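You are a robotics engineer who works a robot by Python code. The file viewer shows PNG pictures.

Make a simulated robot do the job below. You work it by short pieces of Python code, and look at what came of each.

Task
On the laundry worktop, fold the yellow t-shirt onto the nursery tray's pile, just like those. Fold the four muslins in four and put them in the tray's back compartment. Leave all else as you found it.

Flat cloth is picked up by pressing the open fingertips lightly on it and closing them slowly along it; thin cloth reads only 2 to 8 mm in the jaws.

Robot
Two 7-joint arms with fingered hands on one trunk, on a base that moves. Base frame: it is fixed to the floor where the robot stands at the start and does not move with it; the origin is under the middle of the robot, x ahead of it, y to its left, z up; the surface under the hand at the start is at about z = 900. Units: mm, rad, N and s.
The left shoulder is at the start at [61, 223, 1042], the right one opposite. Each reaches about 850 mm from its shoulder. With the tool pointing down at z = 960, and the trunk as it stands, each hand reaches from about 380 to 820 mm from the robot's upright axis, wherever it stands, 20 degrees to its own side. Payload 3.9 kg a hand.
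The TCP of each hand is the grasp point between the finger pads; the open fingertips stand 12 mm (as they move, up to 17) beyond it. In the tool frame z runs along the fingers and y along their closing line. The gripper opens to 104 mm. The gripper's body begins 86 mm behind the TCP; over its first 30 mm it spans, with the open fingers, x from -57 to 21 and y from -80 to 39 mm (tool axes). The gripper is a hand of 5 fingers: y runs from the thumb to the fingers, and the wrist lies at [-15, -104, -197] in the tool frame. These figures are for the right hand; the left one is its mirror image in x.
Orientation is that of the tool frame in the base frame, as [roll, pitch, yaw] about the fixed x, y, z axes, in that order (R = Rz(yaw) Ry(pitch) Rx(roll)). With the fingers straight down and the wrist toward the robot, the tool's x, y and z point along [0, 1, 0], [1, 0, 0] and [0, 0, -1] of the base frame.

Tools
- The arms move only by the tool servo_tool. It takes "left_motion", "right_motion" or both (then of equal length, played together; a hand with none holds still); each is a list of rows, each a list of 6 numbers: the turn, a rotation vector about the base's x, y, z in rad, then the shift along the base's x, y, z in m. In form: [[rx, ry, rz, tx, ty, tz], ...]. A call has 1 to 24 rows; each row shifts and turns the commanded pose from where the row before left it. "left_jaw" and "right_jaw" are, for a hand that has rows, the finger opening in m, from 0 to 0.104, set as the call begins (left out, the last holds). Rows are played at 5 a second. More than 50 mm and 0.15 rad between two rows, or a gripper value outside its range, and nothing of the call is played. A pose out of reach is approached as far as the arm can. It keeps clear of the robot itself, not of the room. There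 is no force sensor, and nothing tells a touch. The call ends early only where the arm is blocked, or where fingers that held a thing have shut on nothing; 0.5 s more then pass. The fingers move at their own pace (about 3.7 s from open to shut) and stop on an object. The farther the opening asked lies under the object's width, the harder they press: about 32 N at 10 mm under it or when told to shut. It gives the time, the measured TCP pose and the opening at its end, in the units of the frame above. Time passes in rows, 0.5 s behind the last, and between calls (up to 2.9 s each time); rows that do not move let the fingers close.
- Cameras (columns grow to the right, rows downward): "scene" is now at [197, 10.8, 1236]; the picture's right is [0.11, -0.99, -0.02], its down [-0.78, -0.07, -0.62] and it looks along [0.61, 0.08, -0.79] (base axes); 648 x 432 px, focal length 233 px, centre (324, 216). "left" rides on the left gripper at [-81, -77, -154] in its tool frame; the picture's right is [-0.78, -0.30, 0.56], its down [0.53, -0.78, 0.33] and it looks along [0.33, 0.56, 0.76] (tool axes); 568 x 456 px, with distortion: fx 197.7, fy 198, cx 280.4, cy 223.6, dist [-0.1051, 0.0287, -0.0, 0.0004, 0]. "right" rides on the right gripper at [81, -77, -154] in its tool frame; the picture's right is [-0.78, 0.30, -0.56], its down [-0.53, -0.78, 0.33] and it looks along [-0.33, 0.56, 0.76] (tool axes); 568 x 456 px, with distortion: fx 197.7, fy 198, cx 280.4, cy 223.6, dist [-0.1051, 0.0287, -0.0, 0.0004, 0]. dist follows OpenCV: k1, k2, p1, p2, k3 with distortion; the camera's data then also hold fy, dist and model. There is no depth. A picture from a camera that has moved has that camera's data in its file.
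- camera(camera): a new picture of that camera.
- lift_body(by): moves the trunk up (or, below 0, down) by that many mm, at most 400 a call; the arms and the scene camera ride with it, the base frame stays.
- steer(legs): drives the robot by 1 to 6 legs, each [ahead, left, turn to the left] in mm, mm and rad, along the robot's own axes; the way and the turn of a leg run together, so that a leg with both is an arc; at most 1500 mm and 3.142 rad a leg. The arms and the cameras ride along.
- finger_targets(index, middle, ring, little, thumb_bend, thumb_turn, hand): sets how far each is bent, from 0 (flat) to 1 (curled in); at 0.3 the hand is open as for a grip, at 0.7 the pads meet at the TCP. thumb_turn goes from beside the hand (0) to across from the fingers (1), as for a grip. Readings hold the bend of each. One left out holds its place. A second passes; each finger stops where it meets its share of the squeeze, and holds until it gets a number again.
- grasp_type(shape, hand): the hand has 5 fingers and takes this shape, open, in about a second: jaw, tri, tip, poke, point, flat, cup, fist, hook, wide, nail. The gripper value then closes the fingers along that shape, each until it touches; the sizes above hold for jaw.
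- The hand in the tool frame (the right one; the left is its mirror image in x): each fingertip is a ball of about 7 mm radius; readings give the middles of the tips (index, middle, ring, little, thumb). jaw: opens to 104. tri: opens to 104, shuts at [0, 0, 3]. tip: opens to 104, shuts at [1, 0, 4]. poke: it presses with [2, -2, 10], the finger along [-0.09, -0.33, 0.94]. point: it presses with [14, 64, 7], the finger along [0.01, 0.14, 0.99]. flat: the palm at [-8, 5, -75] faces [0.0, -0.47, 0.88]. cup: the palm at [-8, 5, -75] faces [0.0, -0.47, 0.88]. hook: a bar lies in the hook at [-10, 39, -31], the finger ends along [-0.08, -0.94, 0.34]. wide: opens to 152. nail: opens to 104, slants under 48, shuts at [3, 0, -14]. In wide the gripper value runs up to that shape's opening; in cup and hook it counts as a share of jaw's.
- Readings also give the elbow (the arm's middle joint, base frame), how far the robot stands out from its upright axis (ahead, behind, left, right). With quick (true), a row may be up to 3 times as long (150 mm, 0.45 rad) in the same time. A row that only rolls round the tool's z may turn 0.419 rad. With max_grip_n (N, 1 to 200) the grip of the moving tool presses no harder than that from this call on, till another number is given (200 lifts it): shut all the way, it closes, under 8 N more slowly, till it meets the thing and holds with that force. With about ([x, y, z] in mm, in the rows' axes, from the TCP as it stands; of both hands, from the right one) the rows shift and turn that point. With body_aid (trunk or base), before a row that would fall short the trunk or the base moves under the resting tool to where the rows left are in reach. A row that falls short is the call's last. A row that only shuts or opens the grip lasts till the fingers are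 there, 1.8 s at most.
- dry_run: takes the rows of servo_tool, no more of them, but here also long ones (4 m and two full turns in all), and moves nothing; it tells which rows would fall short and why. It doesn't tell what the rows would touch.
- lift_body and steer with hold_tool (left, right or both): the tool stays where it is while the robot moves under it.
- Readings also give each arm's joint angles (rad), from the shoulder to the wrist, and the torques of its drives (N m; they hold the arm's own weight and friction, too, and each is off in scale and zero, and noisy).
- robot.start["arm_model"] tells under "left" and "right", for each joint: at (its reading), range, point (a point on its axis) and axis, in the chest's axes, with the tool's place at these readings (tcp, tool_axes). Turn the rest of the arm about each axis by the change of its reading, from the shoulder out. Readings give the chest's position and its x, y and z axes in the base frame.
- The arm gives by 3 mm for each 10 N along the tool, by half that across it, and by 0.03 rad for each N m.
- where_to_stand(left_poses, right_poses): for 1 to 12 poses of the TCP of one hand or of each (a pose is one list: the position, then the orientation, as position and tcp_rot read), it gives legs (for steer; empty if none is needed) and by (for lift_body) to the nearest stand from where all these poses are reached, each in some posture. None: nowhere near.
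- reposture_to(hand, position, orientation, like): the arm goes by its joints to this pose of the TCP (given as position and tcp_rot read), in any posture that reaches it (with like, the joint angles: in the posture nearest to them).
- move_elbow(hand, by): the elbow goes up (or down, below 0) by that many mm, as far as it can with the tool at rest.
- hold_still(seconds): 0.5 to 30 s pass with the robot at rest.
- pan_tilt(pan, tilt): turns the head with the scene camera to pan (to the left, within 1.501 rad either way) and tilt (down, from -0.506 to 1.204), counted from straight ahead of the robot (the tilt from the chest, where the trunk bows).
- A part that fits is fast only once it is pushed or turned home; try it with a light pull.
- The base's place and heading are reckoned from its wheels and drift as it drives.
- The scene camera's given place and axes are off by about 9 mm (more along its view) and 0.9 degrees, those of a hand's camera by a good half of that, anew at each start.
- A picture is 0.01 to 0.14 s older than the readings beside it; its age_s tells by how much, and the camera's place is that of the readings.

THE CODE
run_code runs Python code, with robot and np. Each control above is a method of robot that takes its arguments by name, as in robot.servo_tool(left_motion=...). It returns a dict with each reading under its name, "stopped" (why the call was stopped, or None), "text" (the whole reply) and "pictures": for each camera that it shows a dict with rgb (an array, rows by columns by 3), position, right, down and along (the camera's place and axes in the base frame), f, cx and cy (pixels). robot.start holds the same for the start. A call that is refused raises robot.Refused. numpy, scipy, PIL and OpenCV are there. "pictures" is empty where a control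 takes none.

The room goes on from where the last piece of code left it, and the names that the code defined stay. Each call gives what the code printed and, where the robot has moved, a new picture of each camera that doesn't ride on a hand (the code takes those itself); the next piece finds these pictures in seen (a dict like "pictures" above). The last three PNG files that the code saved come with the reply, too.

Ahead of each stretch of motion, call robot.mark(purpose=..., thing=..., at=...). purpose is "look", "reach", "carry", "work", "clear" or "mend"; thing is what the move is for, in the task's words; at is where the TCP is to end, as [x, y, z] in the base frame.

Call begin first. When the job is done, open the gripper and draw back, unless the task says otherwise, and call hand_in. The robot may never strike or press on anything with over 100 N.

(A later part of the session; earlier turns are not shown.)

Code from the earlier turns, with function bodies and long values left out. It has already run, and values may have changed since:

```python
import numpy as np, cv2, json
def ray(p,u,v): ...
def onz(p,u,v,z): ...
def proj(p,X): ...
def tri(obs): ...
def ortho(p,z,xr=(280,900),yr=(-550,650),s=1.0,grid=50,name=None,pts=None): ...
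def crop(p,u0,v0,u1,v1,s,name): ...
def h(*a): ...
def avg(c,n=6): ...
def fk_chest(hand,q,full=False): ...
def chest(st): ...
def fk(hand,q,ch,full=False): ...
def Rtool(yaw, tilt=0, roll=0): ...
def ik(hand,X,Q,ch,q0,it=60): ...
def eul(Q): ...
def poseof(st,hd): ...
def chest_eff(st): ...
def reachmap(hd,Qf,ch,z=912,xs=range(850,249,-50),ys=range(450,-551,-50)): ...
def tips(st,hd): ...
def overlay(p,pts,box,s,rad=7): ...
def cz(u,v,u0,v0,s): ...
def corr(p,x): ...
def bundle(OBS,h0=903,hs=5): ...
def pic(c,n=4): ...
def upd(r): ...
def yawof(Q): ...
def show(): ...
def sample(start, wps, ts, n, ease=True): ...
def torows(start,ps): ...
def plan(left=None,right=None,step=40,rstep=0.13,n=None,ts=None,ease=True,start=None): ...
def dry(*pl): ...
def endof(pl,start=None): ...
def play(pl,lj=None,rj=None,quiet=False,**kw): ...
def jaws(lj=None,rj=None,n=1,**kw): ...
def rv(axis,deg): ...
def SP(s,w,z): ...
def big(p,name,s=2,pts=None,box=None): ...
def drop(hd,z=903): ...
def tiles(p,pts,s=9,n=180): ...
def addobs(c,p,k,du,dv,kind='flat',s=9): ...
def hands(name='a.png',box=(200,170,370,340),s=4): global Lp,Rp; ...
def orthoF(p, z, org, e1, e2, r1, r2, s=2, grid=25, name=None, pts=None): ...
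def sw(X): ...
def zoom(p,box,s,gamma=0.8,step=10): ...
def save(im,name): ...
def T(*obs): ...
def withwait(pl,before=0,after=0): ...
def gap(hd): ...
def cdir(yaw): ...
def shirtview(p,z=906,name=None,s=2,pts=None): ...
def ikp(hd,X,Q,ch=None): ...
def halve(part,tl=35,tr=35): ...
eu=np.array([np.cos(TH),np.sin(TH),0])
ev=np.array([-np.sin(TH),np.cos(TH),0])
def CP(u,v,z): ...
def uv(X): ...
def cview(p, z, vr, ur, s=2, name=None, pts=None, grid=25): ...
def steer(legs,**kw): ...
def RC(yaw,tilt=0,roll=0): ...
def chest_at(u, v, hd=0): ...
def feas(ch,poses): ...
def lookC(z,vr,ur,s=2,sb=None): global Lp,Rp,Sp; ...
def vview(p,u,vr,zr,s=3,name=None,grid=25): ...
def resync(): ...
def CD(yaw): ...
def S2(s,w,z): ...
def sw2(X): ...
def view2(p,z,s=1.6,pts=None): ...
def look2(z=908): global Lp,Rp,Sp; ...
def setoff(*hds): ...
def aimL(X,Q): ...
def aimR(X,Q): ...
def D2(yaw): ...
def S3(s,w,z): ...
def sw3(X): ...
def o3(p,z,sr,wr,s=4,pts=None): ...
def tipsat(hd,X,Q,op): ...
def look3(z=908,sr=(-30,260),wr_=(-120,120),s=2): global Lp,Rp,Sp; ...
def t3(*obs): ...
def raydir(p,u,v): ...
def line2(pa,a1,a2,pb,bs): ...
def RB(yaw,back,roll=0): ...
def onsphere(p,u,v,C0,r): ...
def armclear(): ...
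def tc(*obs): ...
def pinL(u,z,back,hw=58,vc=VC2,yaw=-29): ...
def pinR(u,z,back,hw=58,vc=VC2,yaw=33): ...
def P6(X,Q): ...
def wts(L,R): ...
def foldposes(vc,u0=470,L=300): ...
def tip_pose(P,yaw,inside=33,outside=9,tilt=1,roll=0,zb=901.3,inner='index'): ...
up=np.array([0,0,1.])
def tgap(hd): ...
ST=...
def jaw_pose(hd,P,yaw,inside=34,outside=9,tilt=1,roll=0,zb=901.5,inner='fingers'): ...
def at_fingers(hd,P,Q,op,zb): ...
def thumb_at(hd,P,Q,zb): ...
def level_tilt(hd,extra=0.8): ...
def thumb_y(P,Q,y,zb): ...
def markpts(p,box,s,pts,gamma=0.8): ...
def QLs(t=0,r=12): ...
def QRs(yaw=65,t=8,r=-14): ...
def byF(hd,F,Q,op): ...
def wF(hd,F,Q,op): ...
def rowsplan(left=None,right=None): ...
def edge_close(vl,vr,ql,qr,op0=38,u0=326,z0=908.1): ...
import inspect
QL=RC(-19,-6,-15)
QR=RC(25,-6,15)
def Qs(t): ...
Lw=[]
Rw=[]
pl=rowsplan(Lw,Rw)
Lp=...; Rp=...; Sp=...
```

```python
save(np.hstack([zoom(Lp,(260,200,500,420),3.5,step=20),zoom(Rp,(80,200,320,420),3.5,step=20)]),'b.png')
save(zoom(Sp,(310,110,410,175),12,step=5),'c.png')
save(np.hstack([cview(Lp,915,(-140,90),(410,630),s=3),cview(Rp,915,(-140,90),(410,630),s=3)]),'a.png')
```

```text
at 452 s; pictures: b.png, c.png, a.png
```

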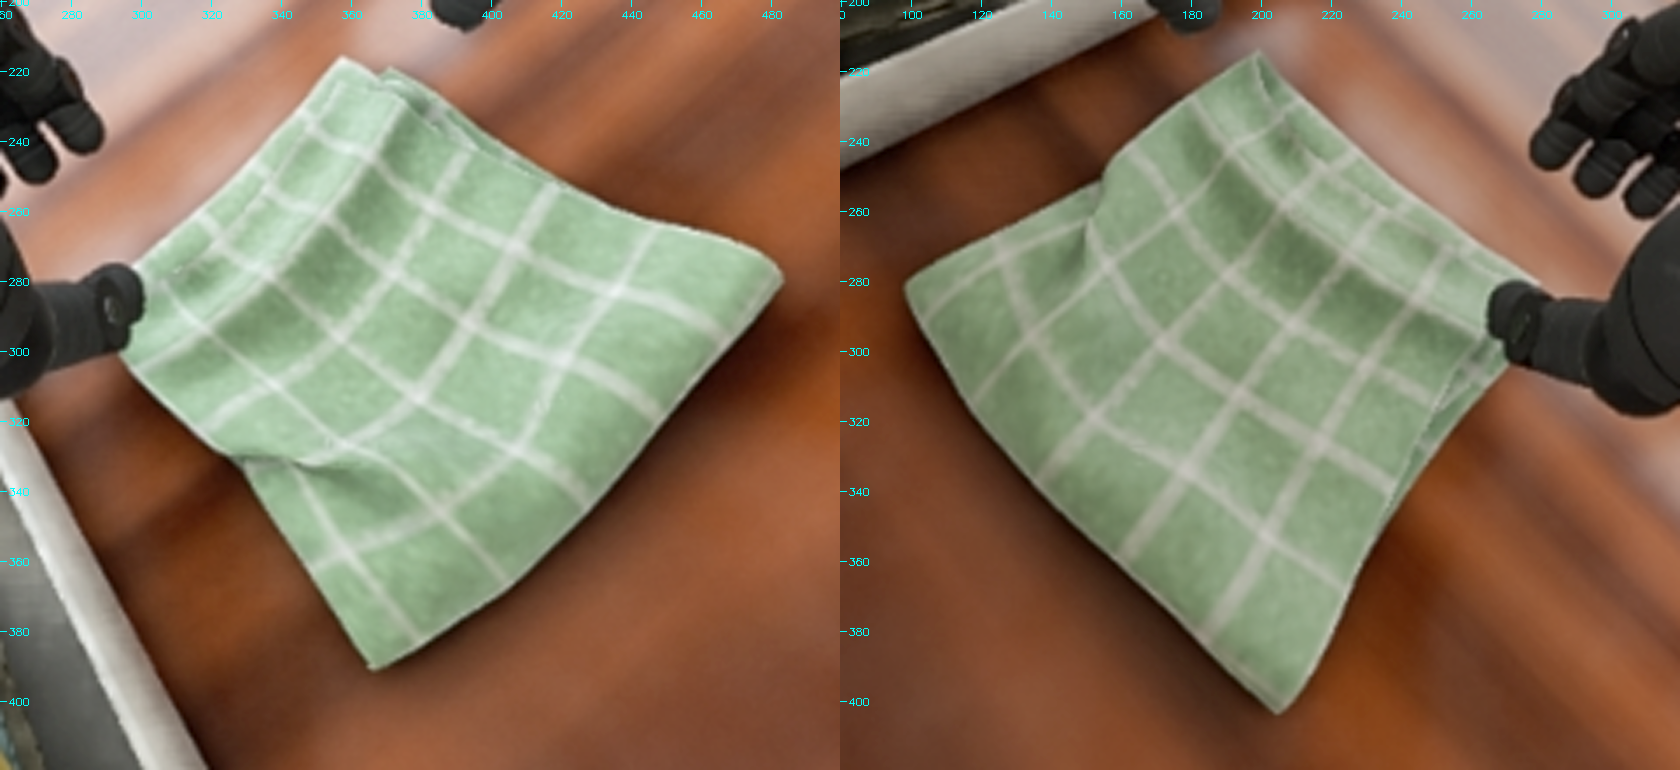

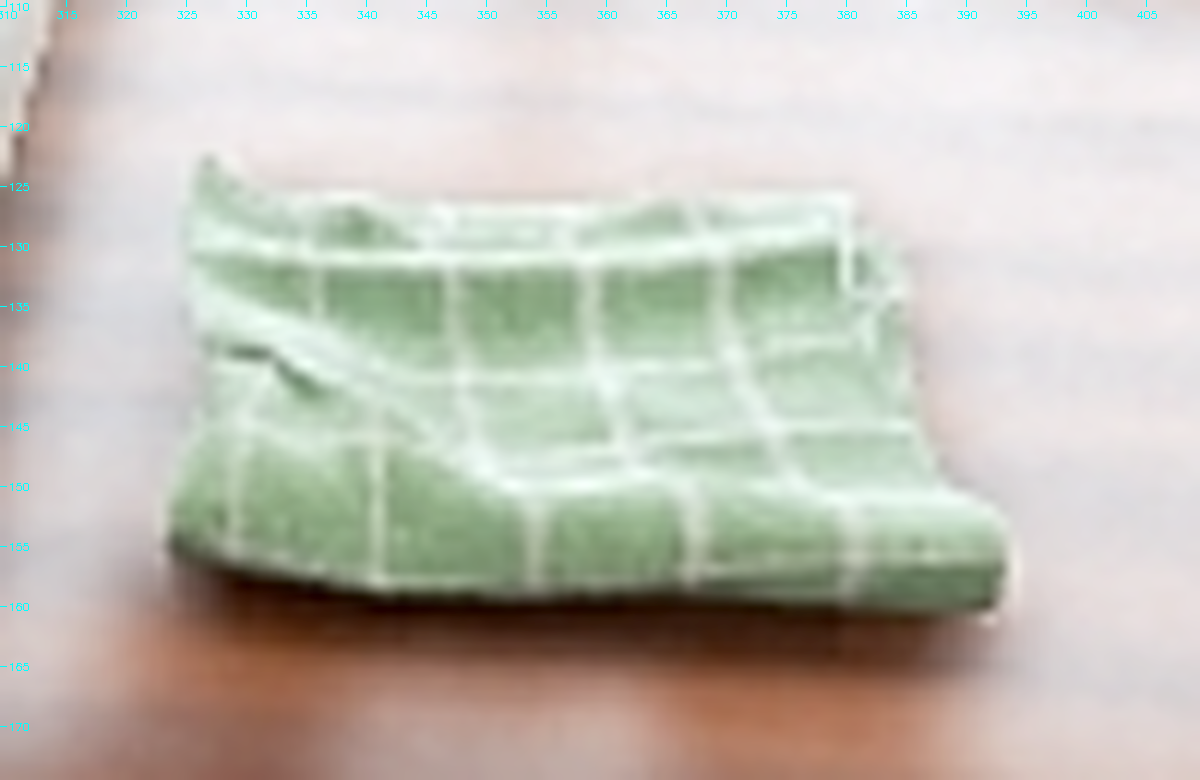

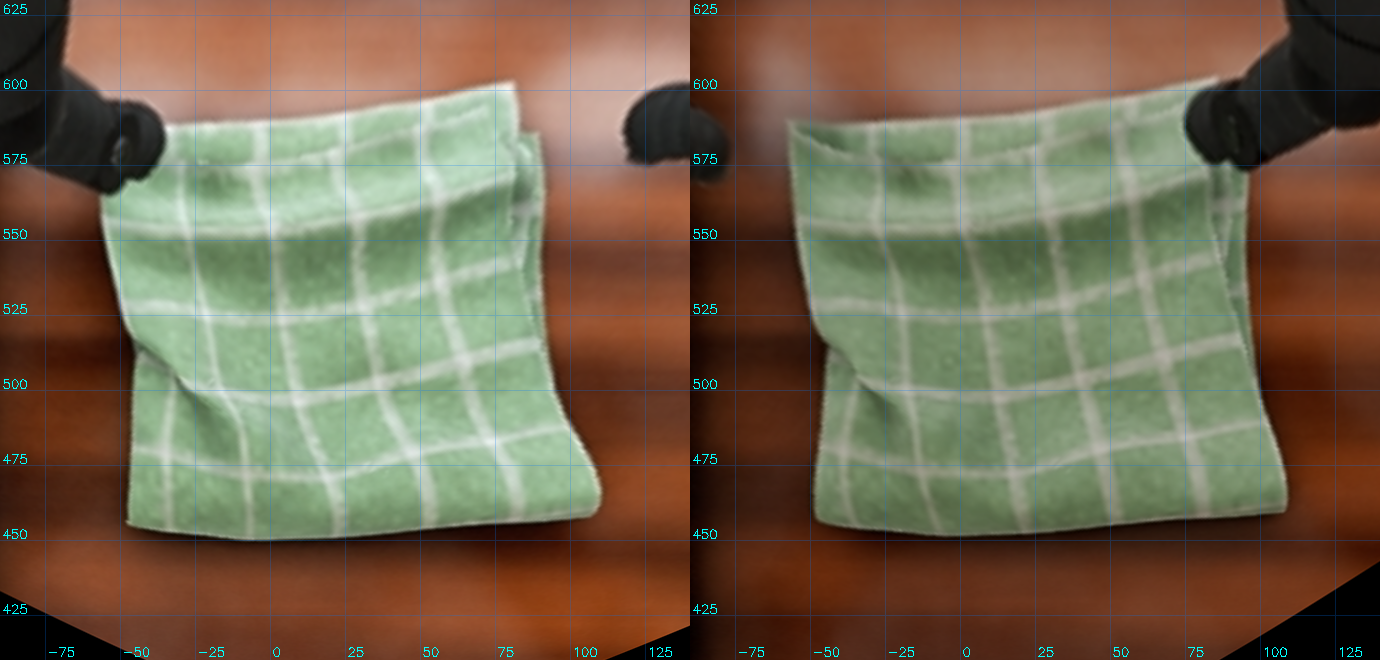

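```python
QL=RC(-17,4,-2);QR=RC(35,4,6);op=30
FL=(476,29);FR=(480,-79)
for hd,F,Q in (('left',FL,QL),('right',FR,QR)):
    t=tipsat(hd,byF(hd,(*F,911.5),Q,op),Q,op);print(hd,{k:np.round([x@eu,x@ev,x[2]],1).tolist() for k,x in t.items()})
pl=plan(left=[wF('left',(510,32,975),QL,op),wF('left',(FL[0],FL[1],945),QL,op),wF('left',(*FL,928),QL,op)],
        right=[wF('right',(514,-76,975),QR,op),wF('right',(FR[0],FR[1],945),QR,op),wF('right',(*FR,928),QR,op)],step=28)
if dry(pl):
    robot.mark(purpose='reach',thing='green muslin',at=CP(460,-25,915).tolist())
    play(pl,lj=op,rj=op);setoff()
    Sp=pic('scene');Lp=pic('left');Rp=pic('right')
    save(np.hstack([zoom(Lp,(200,130,480,380),3,step=20),zoom(Rp,(90,130,370,380),3,step=20)]),'b.png')
    for hd in ('left','right'): print({k:uv(x) for k,x in tips(ST,hd).items()} if isinstance(tips(ST,hd),dict) else [uv(x) for x in tips(ST,hd)])
```

```text
left {'index': [473.5, 20.9, 911.9], 'middle': [478.5, 37.1, 911.0], 'ring': [484.0, 52.6, 914.5], 'little': [488.1, 67.5, 928.0], 'thumb': [432.2, 39.7, 909.5], 'cam': [348.2, -13.7, 1064.8]}
right {'index': [475.2, -72.1, 912.5], 'middle': [484.8, -85.9, 910.4], 'ring': [495.0, -99.1, 912.7], 'little': [504.0, -112.8, 925.1], 'thumb': [441.6, -102.6, 909.7], 'cam': [351.5, -86.8, 1069.9]}
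DRY 7 rows: every row is in reach
left pos [426.4 162.2 930.1] err [-4.1  2.1 -1.4] rot err [-0.1  0.1 -0.1] yaw -0 w 30.8 tipz [920.3 919.8 923.9 934.9 918.5] q [ 2.11  0.51 -1.84  1.61  1.34 -0.96  0.93]
right pos [466.5  45.  930.5] err [ -2.3 -12.1  -9.7] rot err [-0.1 -0.  -0.5] yaw 51 w 30.0 tipz [922.  919.5 921.9 932.7 918.4] q [ 1.83  0.58 -1.46  1.51  1.45 -1.03  0.42]
clock 454.6 stopped None
OFF {'left': array([ 4.1, -2.1,  1.4]), 'right': array([ 2.3, 12.1,  9.7])}
[array([474.,  22., 927.]), array([479.,  38., 927.]), array([485.,  54., 931.]), array([490.,  69., 942.]), array([433.,  42., 925.])]
[array([475., -72., 929.]), array([484., -86., 926.]), array([494., -99., 929.]), array([ 504., -112.,  940.]), array([ 441., -101.,  925.])]
at 455 s; pictures: scene, b.png
```

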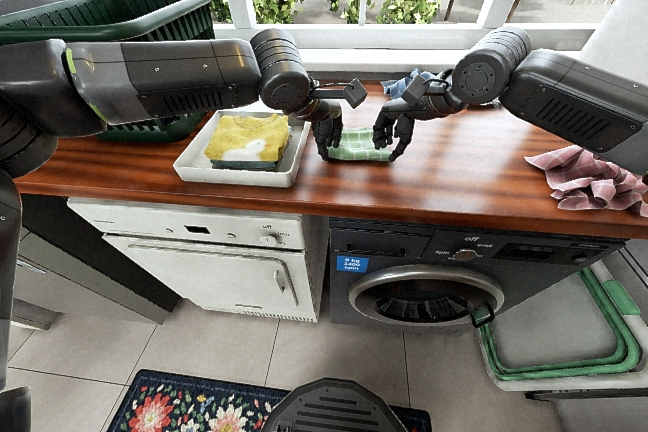

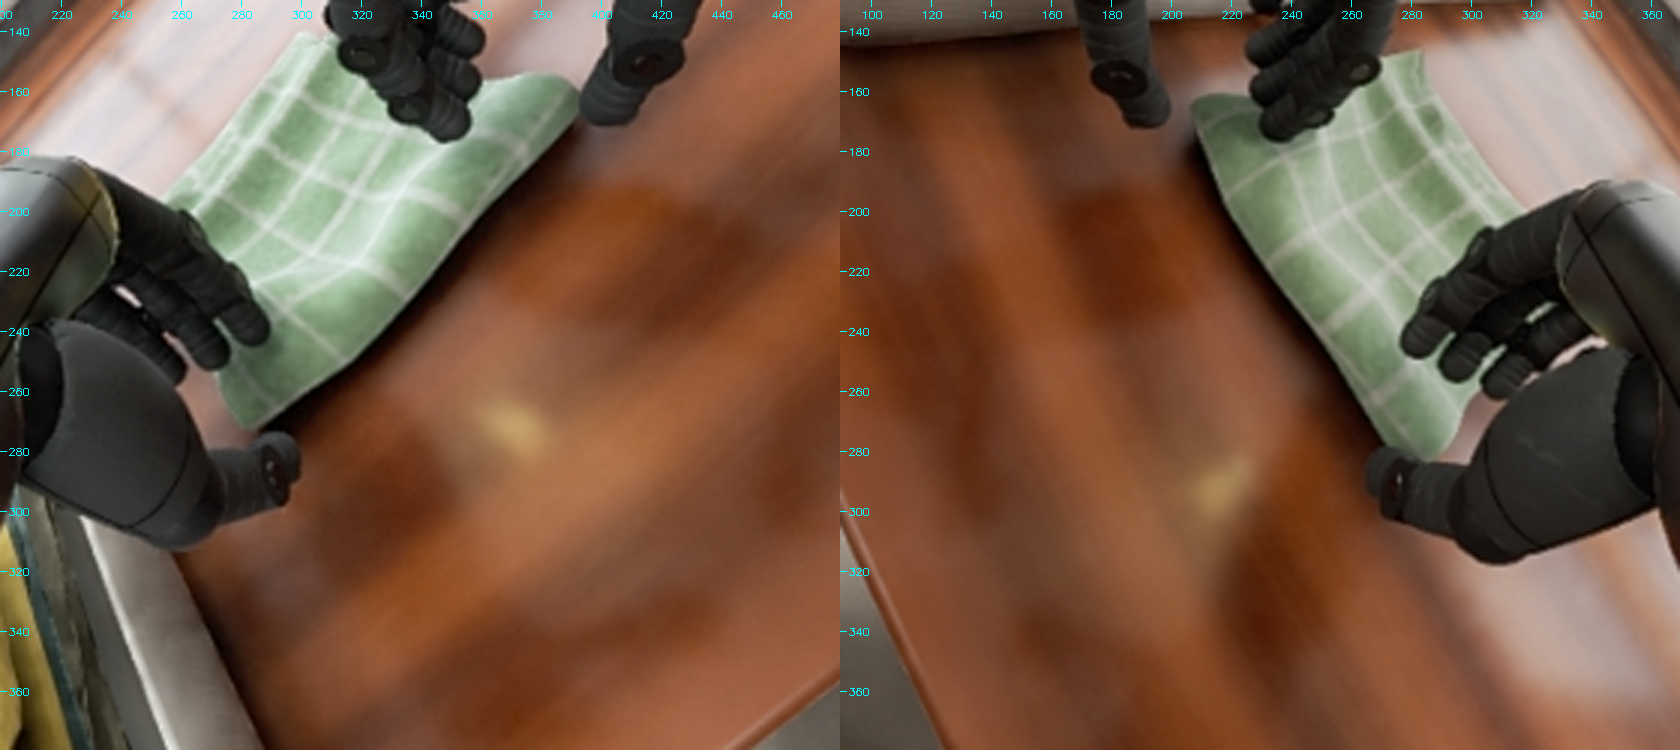

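```python
def close_fixF(FL,QL,FR,QR,op0,rise=2.5,fback=0):
    n=int(np.ceil(op0/5.6));L=[];R=[]
    for k in range(1,n+1):
        o=max(0,op0-5.6*k);f=k/n;dz=rise*f**2
        if FL is not None: L.append(wF('left',(FL[0]-fback*f,FL[1],FL[2]+dz),QL,o))
        if FR is not None: R.append(wF('right',(FR[0]-fback*f,FR[1],FR[2]+dz),QR,o))
    return rowsplan(L or None,R or None)
FL=(477,27,912);FR=(481,-78,911.8)
pl=plan(left=[wF('left',FL,QL,op)],right=[wF('right',FR,QR,op)],n=3)
play(pl,quiet=True)
print([uv(x) for x in tips(ST,'left')],[uv(x) for x in tips(ST,'right')])
hands('a.png')
pl=withwait(close_fixF(FL,QL,FR,QR,op,rise=1.5,fback=3),after=3)
play(pl,lj=0,rj=0,max_grip_n=14)
print(gap('left'),gap('right'))
Lp=pic('left');Rp=pic('right')
save(np.hstack([zoom(Lp,(200,130,480,380),3,step=20),zoom(Rp,(90,130,370,380),3,step=20)]),'b.png')
```

```text
[array([474.,  18., 912.]), array([479.,  35., 912.]), array([485.,  50., 916.]), array([490.,  66., 927.]), array([432.,  38., 910.])] [array([477., -72., 913.]), array([486., -86., 911.]), array([496., -99., 913.]), array([ 506., -112.,  924.]), array([ 443., -101.,  909.])]
left pos [439.6 157.4 918.3] err [-4.   1.3 -0. ] rot err [-0.2  0.  -0.2] yaw -1 w 0.0 tipz [907.8 907.8 910.6 922.5 907.5] q [ 2.07  0.48 -1.83  1.56  1.33 -0.94  0.92]
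right pos [475.1  56.3 917.6] err [ -1.5 -12.4  -9. ] rot err [-0.  -0.1 -0.5] yaw 51 w 0.0 tipz [907.6 905.1 907.5 918.7 906.2] q [ 1.81  0.54 -1.46  1.45  1.44 -1.    0.4 ]
clock 458.0 stopped None
[14.4 15.4] [12.  11.4]
at 458 s; pictures: scene, a.png, b.png
```

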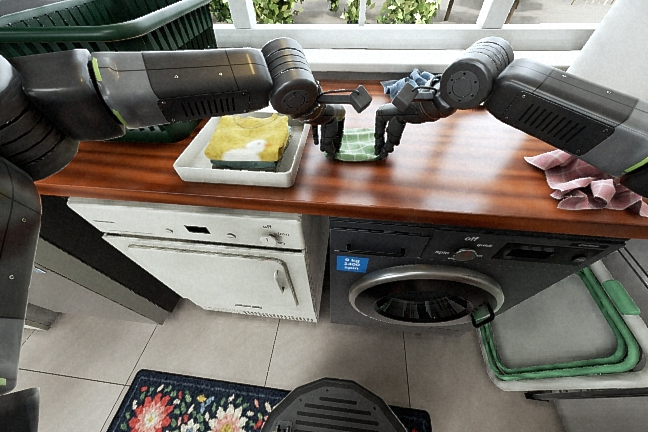

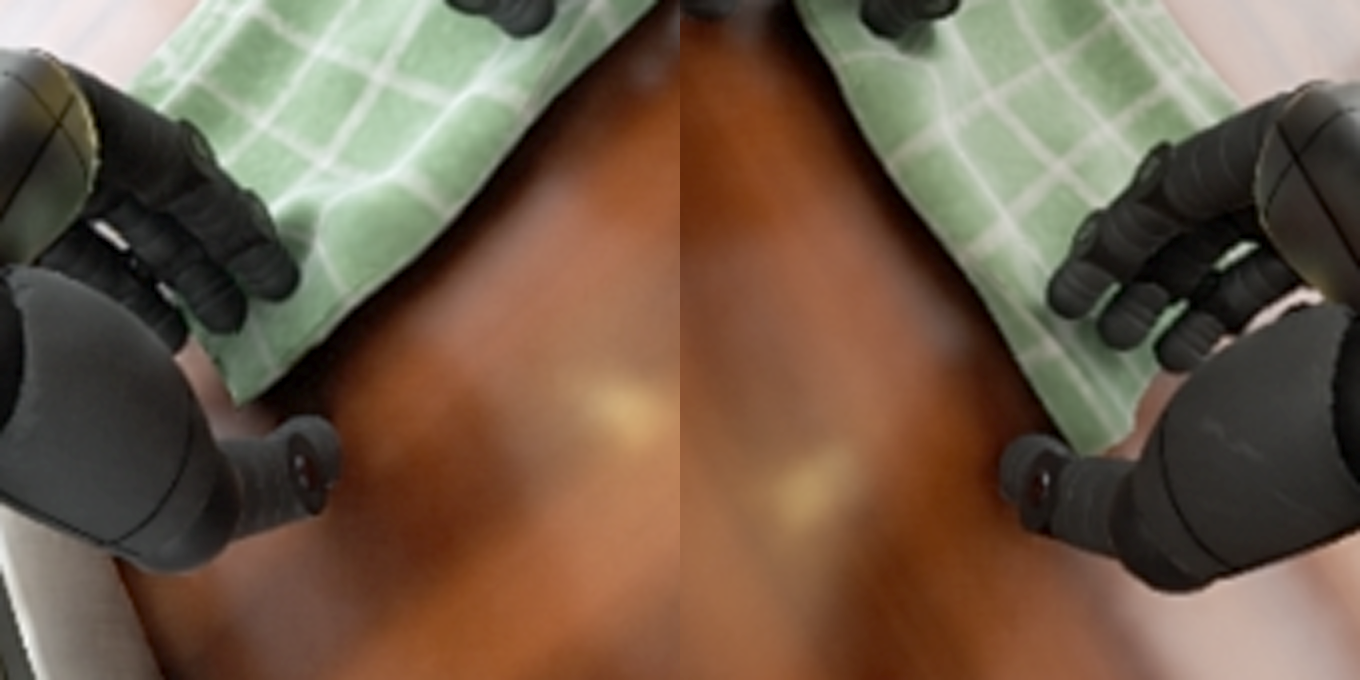

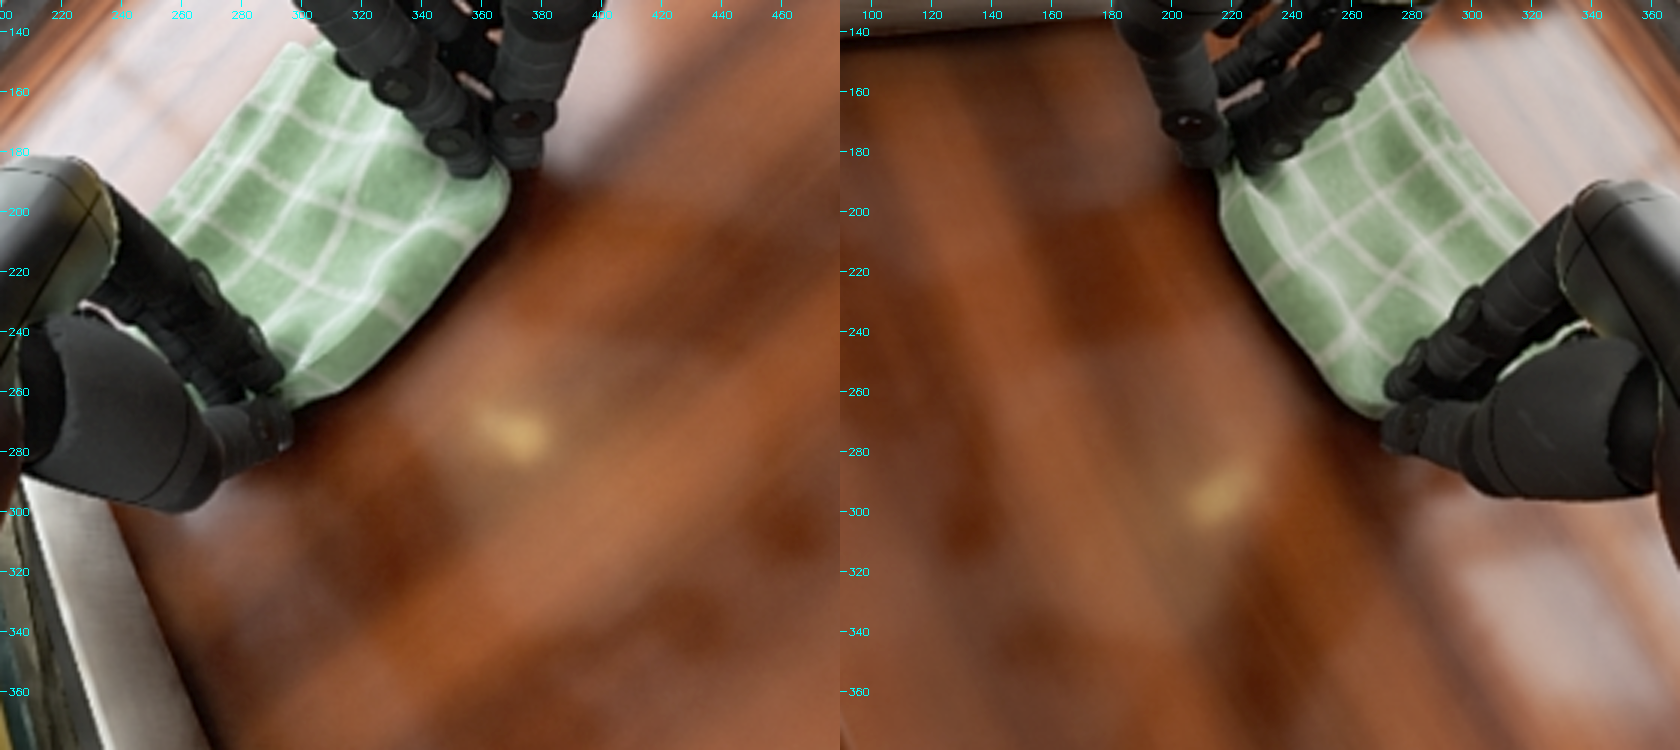

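```python
def QT(t): return RC(-17,t,-2),RC(35,t,6)
XL=uv(poseof(ST,'left')[0]);XR=uv(poseof(ST,'right')[0]);print(XL,XR)
Lw=[];Rw=[]
for du,z,t in [(4,945,10),(35,1010,18),(75,1085,24)]:
    a,b=QT(t);Lw.append(aimL(CP(XL[0]+du,XL[1]+1,z),a));Rw.append(aimR(CP(XR[0]+du,XR[1]-1,z),b))
pl=plan(left=Lw,right=Rw,step=24)
if dry(pl):
    robot.mark(purpose='carry',thing='green muslin',at=CP(632,225,935).tolist())
    play(pl);setoff()
    print(gap('left'),gap('right'),armclear())
    Sp=pic('scene');Lp=pic('left');Rp=pic('right')
    save(np.hstack([zoom(Lp,(200,130,480,380),3,step=20),zoom(Rp,(90,130,370,380),3,step=20)]),'b.png')
    save(vview(Sp,550,(-160,120),(890,1150),s=3),'a.png')
```

```text
[466.  26. 918.] [472. -81. 918.]
DRY 10 rows: every row is in reach
left pos [ 511.4  179.7 1085.4] err [-3.7  2.3 -1. ] rot err [-0.1 -0.2  0.2] yaw 1 w 0.0 tipz [1076.  1075.5 1077.7 1089.1 1071.1] q [ 2.2   0.44 -1.72  1.34  1.27 -0.84  0.84]
right pos [ 548.4   76.5 1085. ] err [ -1.7 -12.3  -9.7] rot err [-0.3 -0.3 -0.2] yaw 49 w 0.0 tipz [1076.7 1075.  1074.6 1086.  1071.3] q [ 1.94  0.47 -1.31  1.19  1.49 -0.89  0.23]
clock 460.6 stopped None
OFF {'left': array([ 3.7, -2.3,  1. ]), 'right': array([ 1.7, 12.3,  9.7])}
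[15.3 14. ] [12.  11.1] (array([ 379.,   97., 1222.]), array([ 170.,  316., 1171.]), 305)
at 462 s; pictures: scene, b.png, a.png
```

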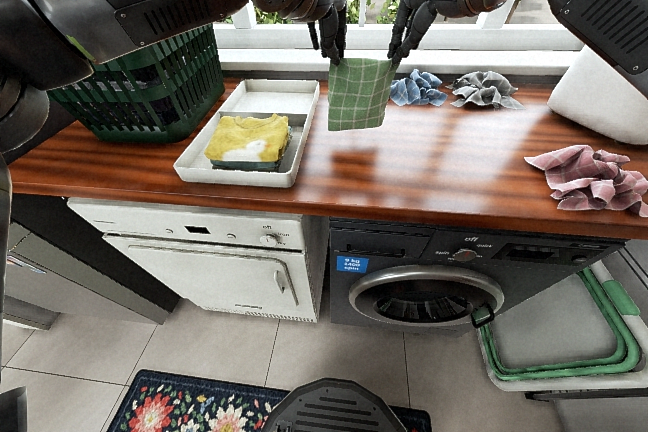

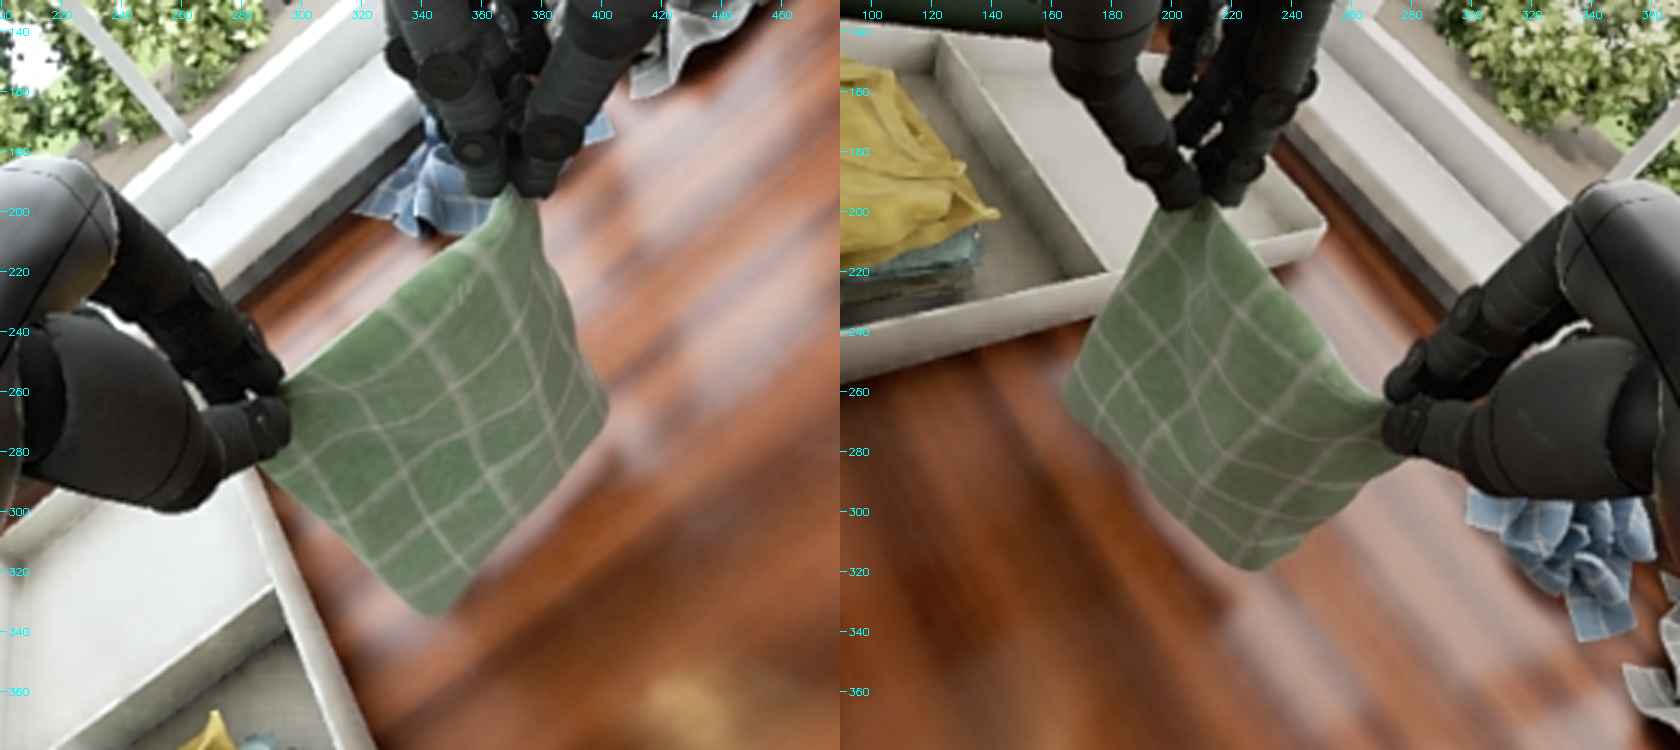

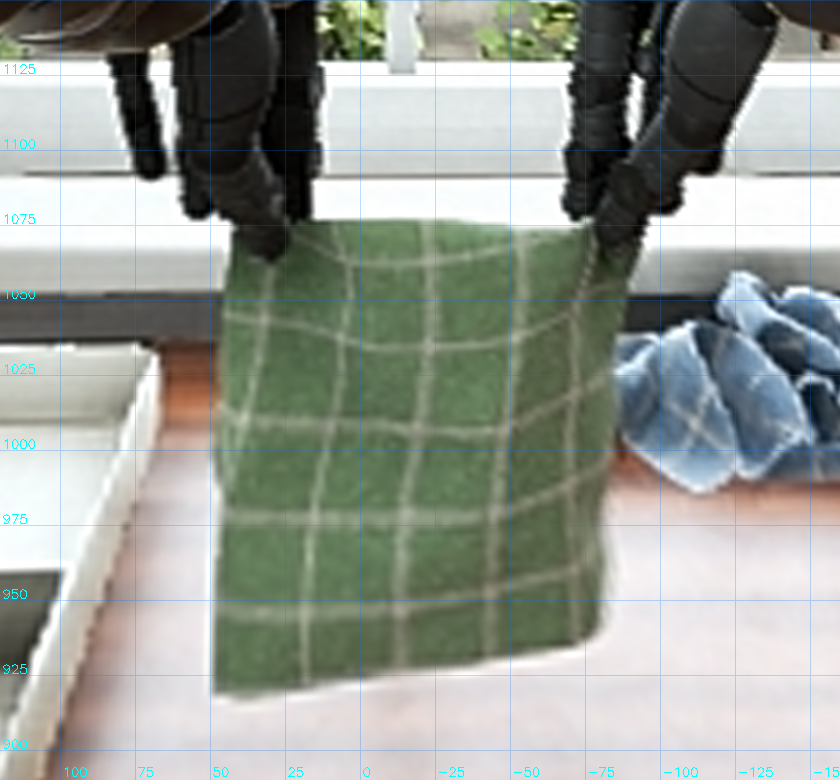

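```python
for bv in (20,50,80,110):
    ch=chest_at(-18,bv,0)
    P=[]
    for u,z,t in [(735,1115,30),(748,1060,30),(700,1000,26),(632,935,18)]:
        a,b=QT(t);P+=[('left',CP(u,276,z),a),('right',CP(u+5,168,z),b)]
    print(bv,feas(ch,P))
print(uv(np.r_[ST['robot x, y, heading'][:2],0]))
```

```text
20 1.1  x  1.1 0.2 1.4 0.9 1.7 1.2
50 1.1 0.5 1.2 0.5 1.4 1.0 1.7 1.3
80 1.2 0.6 1.2 0.6 1.5 1.0 1.7 1.3
110 1.2 0.7 1.2 0.7 1.5 1.1 1.7 1.4
[-160.  -34.    0.]
at 462 s; pictures: none, as the robot has not moved
```

```python
a,b=QT(28)
pl=plan(left=[aimL(CP(575,50,1120),a)],right=[aimR(CP(580,-59,1120),b)],n=3)
if dry(pl):
    play(pl,quiet=True)
    steer([[141,92,-0.013]]);setoff()
    print(uv(np.r_[ST['robot x, y, heading'][:2],0]),gap('left'),gap('right'),armclear(),uv(poseof(ST,'left')[0]),uv(poseof(ST,'right')[0]))
    Sp=pic('scene');Lp=pic('left');Rp=pic('right')
    save(np.hstack([zoom(Lp,(0,0,568,456),1.5,step=50),zoom(Rp,(0,0,568,456),1.5,step=50)]),'b.png')
    save(np.hstack([cview(Sp,938,(50,400),(560,860),s=2),cview(Lp,938,(50,400),(560,860),s=2)]),'a.png')
```

```text
DRY 3 rows: every row is in reach
base [-144.     -77.7      0.301] -> [-33.8    56.7     0.296] None
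left pos [ 646.8  333.7 1120.3] err [-5.7 -6.2 -0.7] rot err [ 0.2  0.1 -0.3] yaw -0 w 0.0 tipz [1111.3 1110.7 1112.8 1124.  1105.4] q [ 2.26  0.46 -1.71  1.28  1.31 -0.8   0.75]
right pos [ 682.1  230.  1120.4] err [ -3.6 -21.3  -9.3] rot err [-0.2 -0.  -0.7] yaw 47 w 0.0 tipz [1112.5 1110.7 1109.7 1120.8 1106.3] q [ 2.    0.39 -1.28  1.09  1.48 -0.87  0.22]
clock 466.3 stopped None
OFF {'left': array([5.7, 6.2, 0.7]), 'right': array([ 3.6, 21.3,  9.3])}
[-16.  64.   0.] [15.3 14. ] [12.  11.1] (array([ 545.,  210., 1245.]), array([ 305.,  414., 1184.]), 141) [ 715.  136. 1120.] [ 719.   27. 1120.]
at 468 s; pictures: scene, b.png, a.png
```

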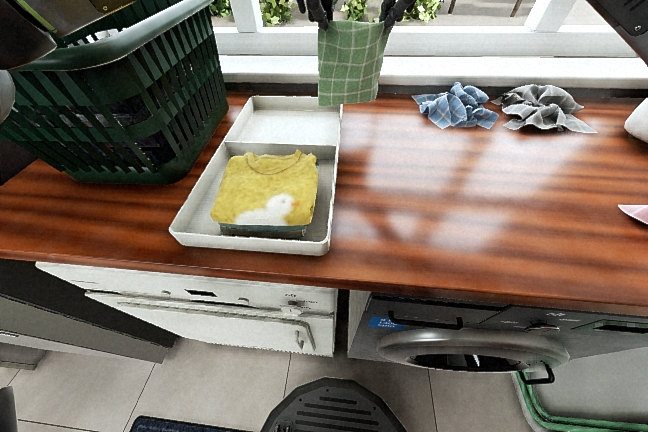

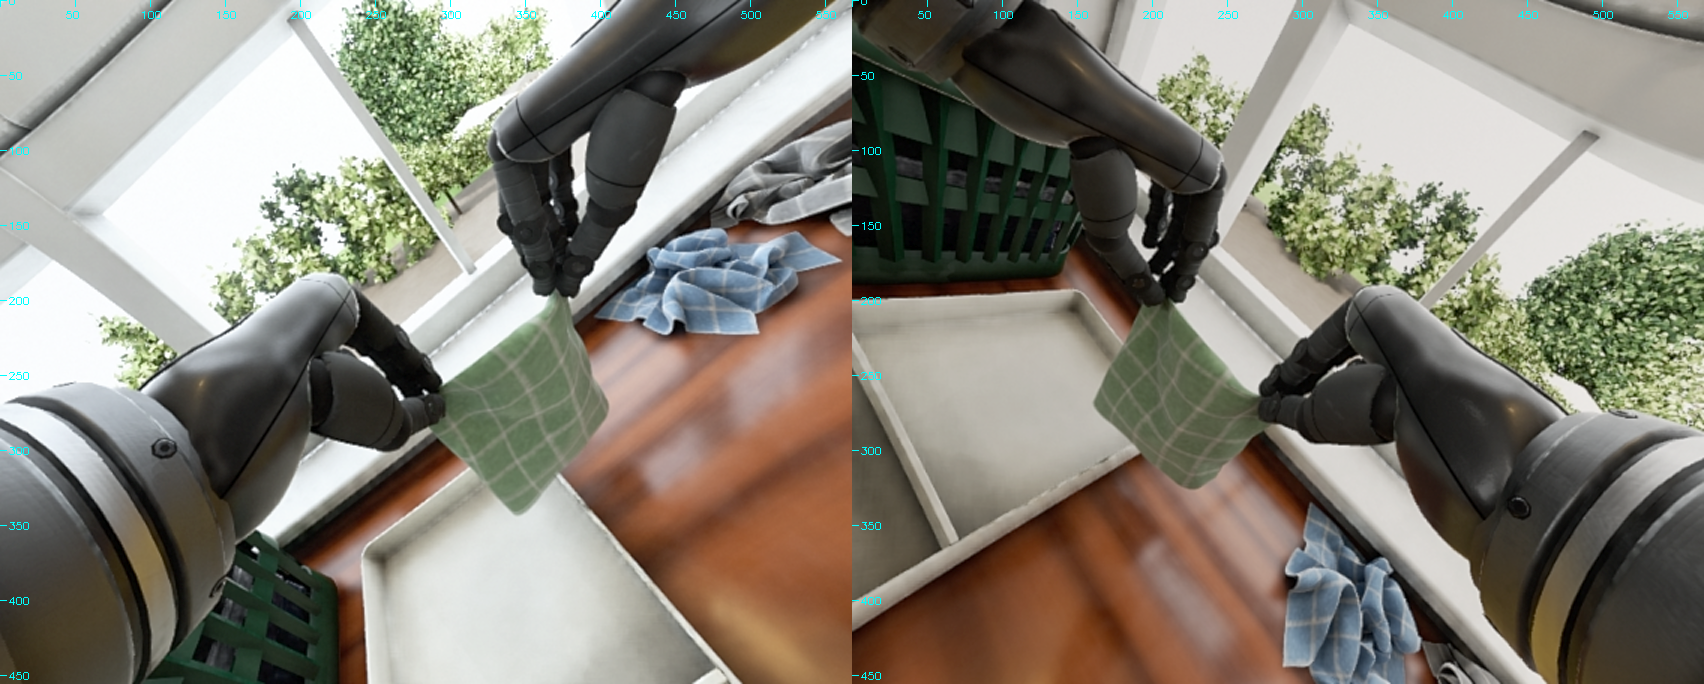

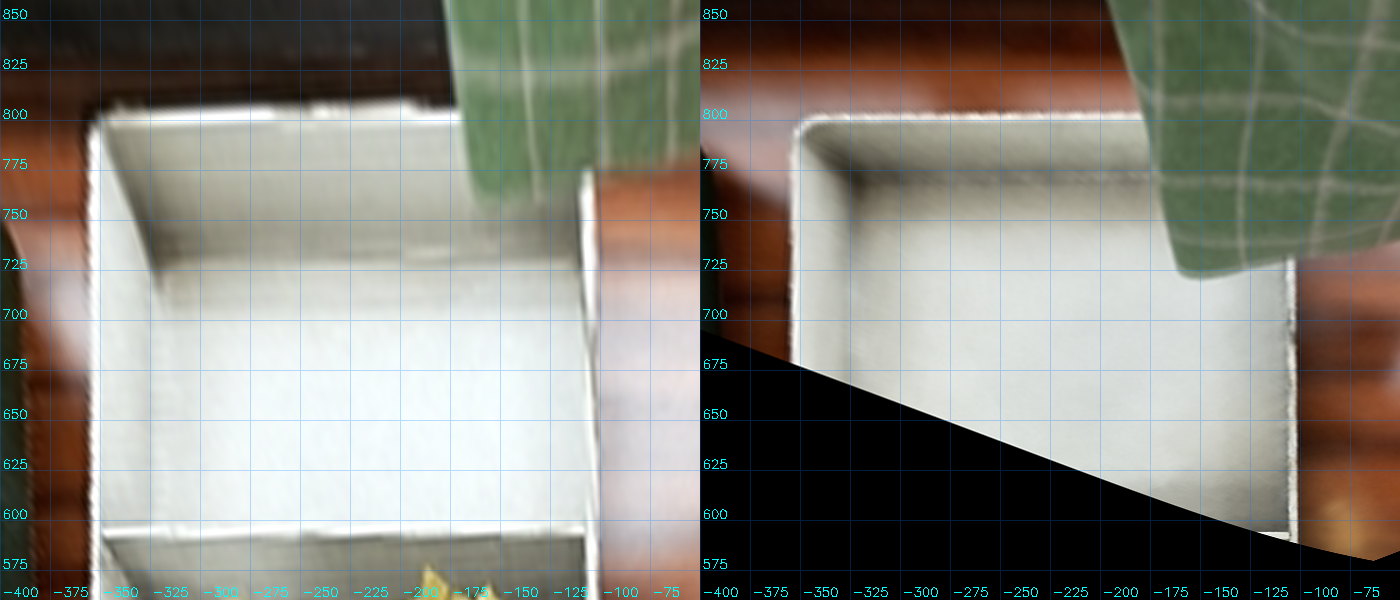

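```python
print(tc((Sp,320,105),(Lp,345,343),(Rp,161,268)),tc((Sp,372,102),(Lp,405,273),(Rp,228,325)))
a,b=QT(29)
pl=plan(left=[aimL(CP(730,262,1120),a),aimL(CP(750,272,1075),a)],right=[aimR(CP(733,152,1120),b),aimR(CP(752,162,1075),b)],step=24)
if dry(pl):
    play(pl);setoff()
    print(gap('left'),gap('right'),armclear(),uv(poseof(ST,'left')[0]),uv(poseof(ST,'right')[0]))
    Sp=pic('scene');Lp=pic('left');Rp=pic('right')
    save(np.hstack([zoom(Lp,(200,130,480,380),3,step=20),zoom(Rp,(90,130,370,380),3,step=20)]),'b.png')
    save(zoom(Sp,(180,0,400,170),5),'a.png')
```

```text
([709.0, 153.0, 964.0], array([0.7, 1.2, 1.2])) ([739.0, 31.0, 959.0], array([2.4, 3.4, 3.4]))
DRY 9 rows: every row is in reach
STOPPED clock: 471.4
left_position: [640.7, 475.8, 1099.8]
left_tcp_rot: [2.607, 0.033, 1.556]
left_grip_width: 0.0
left_shape: jaw
left_bend: [0.7, 0.71, 0.72, 0.72, 0.68, 1.0]
left_fingertips: [[-4.8, 4.2, 4.7], [10.2, 2.9, 4.1], [26.2, 0.1, -0.3], [42.3, 1.8, -12.7], [-1.0, -11.1, 3.1]]
left_joint angles: [2.196, 0.681, -1.737, 1.199, 1.52, -0.635, 0.37]
left_joint torques: [17.81, -2.45, 6.86, -1.51, -0.33, 0.89, 0.1]
left_elbow: [135.0, 536.0, 1152.0]
right_position: [673.7, 368.0, 1083.3]
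right_tcp_rot: [2.645, -0.103, 2.457]
right_grip_width: 0.0
right_shape: jaw
right_bend: [0.68, 0.71, 0.72, 
left pos [ 640.7  475.8 1099.8] err [-6.8 -4.2 24.1] rot err [ 0.1 -1.6 -0.3] yaw 0 w 0.0 tipz [1091.1 1090.4 1092.2 1103.2 1084.5] q [ 2.2   0.68 -1.74  1.2   1.52 -0.64  0.37]
right pos [ 673.7  368.  1083.3] err [ -5.  -22.2  -1. ] rot err [-0.5  0.3 -0.7] yaw 48 w 0.0 tipz [1075.4 1073.6 1072.6 1083.7 1069.2] q [ 2.    0.01 -1.39  0.72  1.46 -0.72  0.24]
clock 471.4 stopped stopped in row 9 (left hand): the arm was blocked; the commanded pose is now the measured one
OFF {'left': array([0., 0., 0.]), 'right': array([0., 0., 0.])}
[15.3 14. ] [12.  11.1] (array([ 574.,  349., 1216.]), array([ 282.,  476., 1152.]), 65) [ 749.  274. 1100.] [ 750.  162. 1083.]
at 473 s; pictures: scene, b.png, a.png
```

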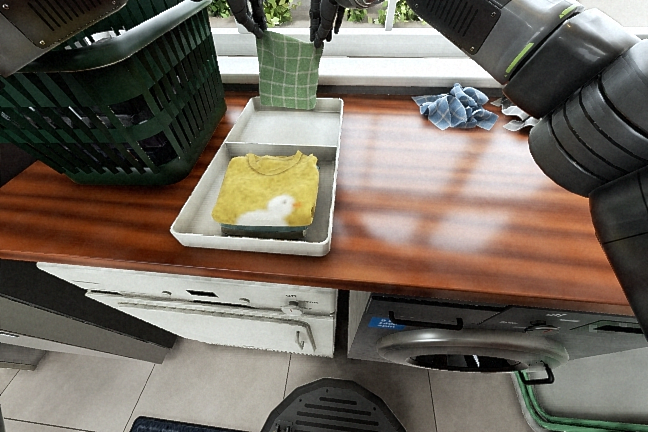

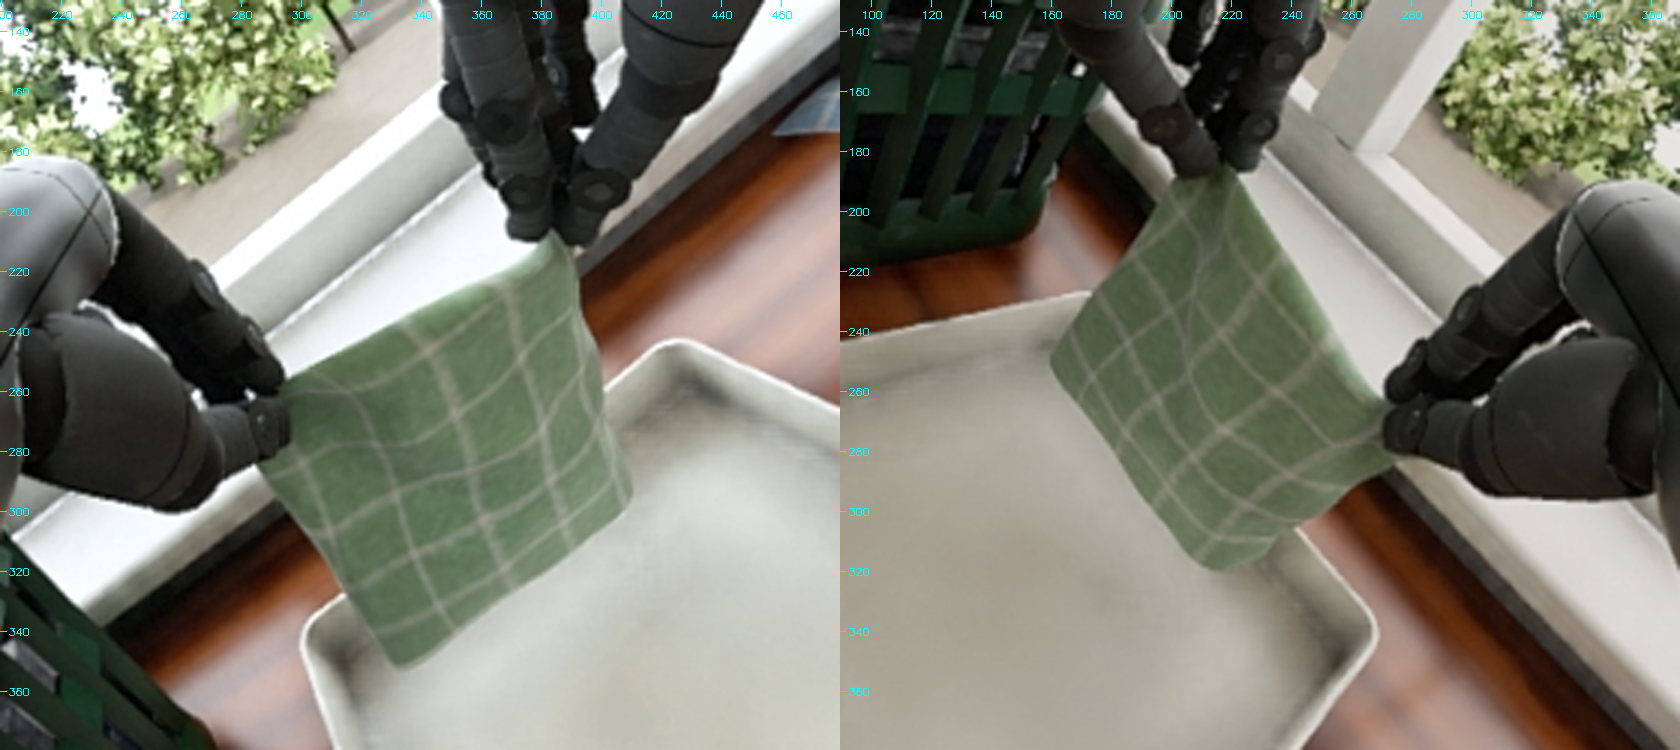

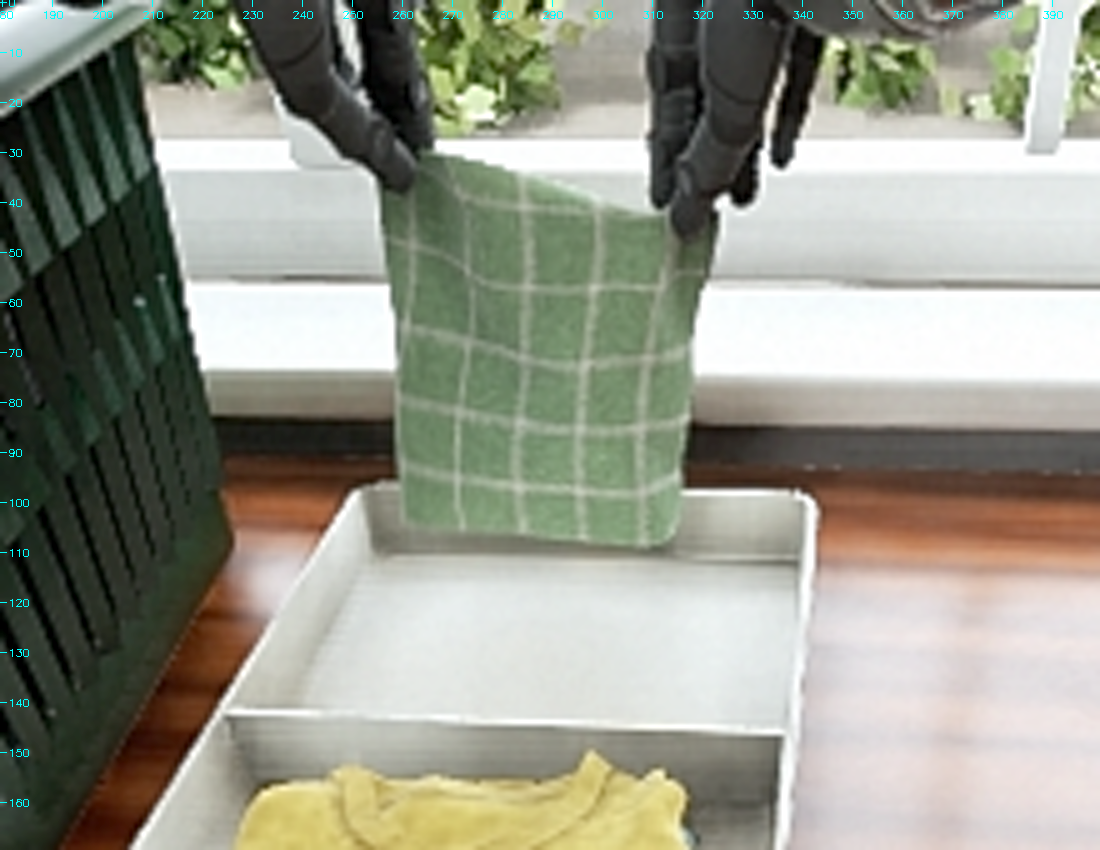

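```python
print(ST['text'][:2500] if 'text' in ST else list(ST.keys()))
A=seen['scene']['rgb']
save(zoom(Sp,(0,0,260,220),4),'a.png')
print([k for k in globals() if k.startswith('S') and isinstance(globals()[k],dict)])
```

```text
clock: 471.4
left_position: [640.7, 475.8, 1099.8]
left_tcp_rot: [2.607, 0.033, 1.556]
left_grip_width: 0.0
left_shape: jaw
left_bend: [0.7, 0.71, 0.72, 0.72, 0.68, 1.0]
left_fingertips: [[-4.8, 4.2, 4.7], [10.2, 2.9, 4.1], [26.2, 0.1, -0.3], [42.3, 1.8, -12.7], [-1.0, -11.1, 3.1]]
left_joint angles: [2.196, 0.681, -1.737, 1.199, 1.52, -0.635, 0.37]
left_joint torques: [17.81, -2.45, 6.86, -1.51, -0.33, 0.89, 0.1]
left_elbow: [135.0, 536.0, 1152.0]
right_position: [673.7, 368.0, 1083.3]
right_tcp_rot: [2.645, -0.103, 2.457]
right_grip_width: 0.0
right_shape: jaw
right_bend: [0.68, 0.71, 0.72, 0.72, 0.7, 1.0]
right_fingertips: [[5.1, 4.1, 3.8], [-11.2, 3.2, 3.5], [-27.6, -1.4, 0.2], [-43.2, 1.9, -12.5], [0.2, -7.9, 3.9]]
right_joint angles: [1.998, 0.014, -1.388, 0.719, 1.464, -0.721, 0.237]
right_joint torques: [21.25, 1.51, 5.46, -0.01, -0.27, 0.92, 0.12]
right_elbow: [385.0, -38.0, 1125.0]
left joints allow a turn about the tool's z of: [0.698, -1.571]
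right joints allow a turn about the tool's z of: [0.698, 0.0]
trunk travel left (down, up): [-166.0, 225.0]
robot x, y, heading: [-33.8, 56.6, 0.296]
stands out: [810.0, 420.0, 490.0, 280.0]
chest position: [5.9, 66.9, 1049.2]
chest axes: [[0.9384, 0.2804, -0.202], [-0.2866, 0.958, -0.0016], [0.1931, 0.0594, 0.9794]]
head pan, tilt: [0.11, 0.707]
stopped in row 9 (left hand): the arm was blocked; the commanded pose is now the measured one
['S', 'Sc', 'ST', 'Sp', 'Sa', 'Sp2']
at 473 s; pictures: a.png
```

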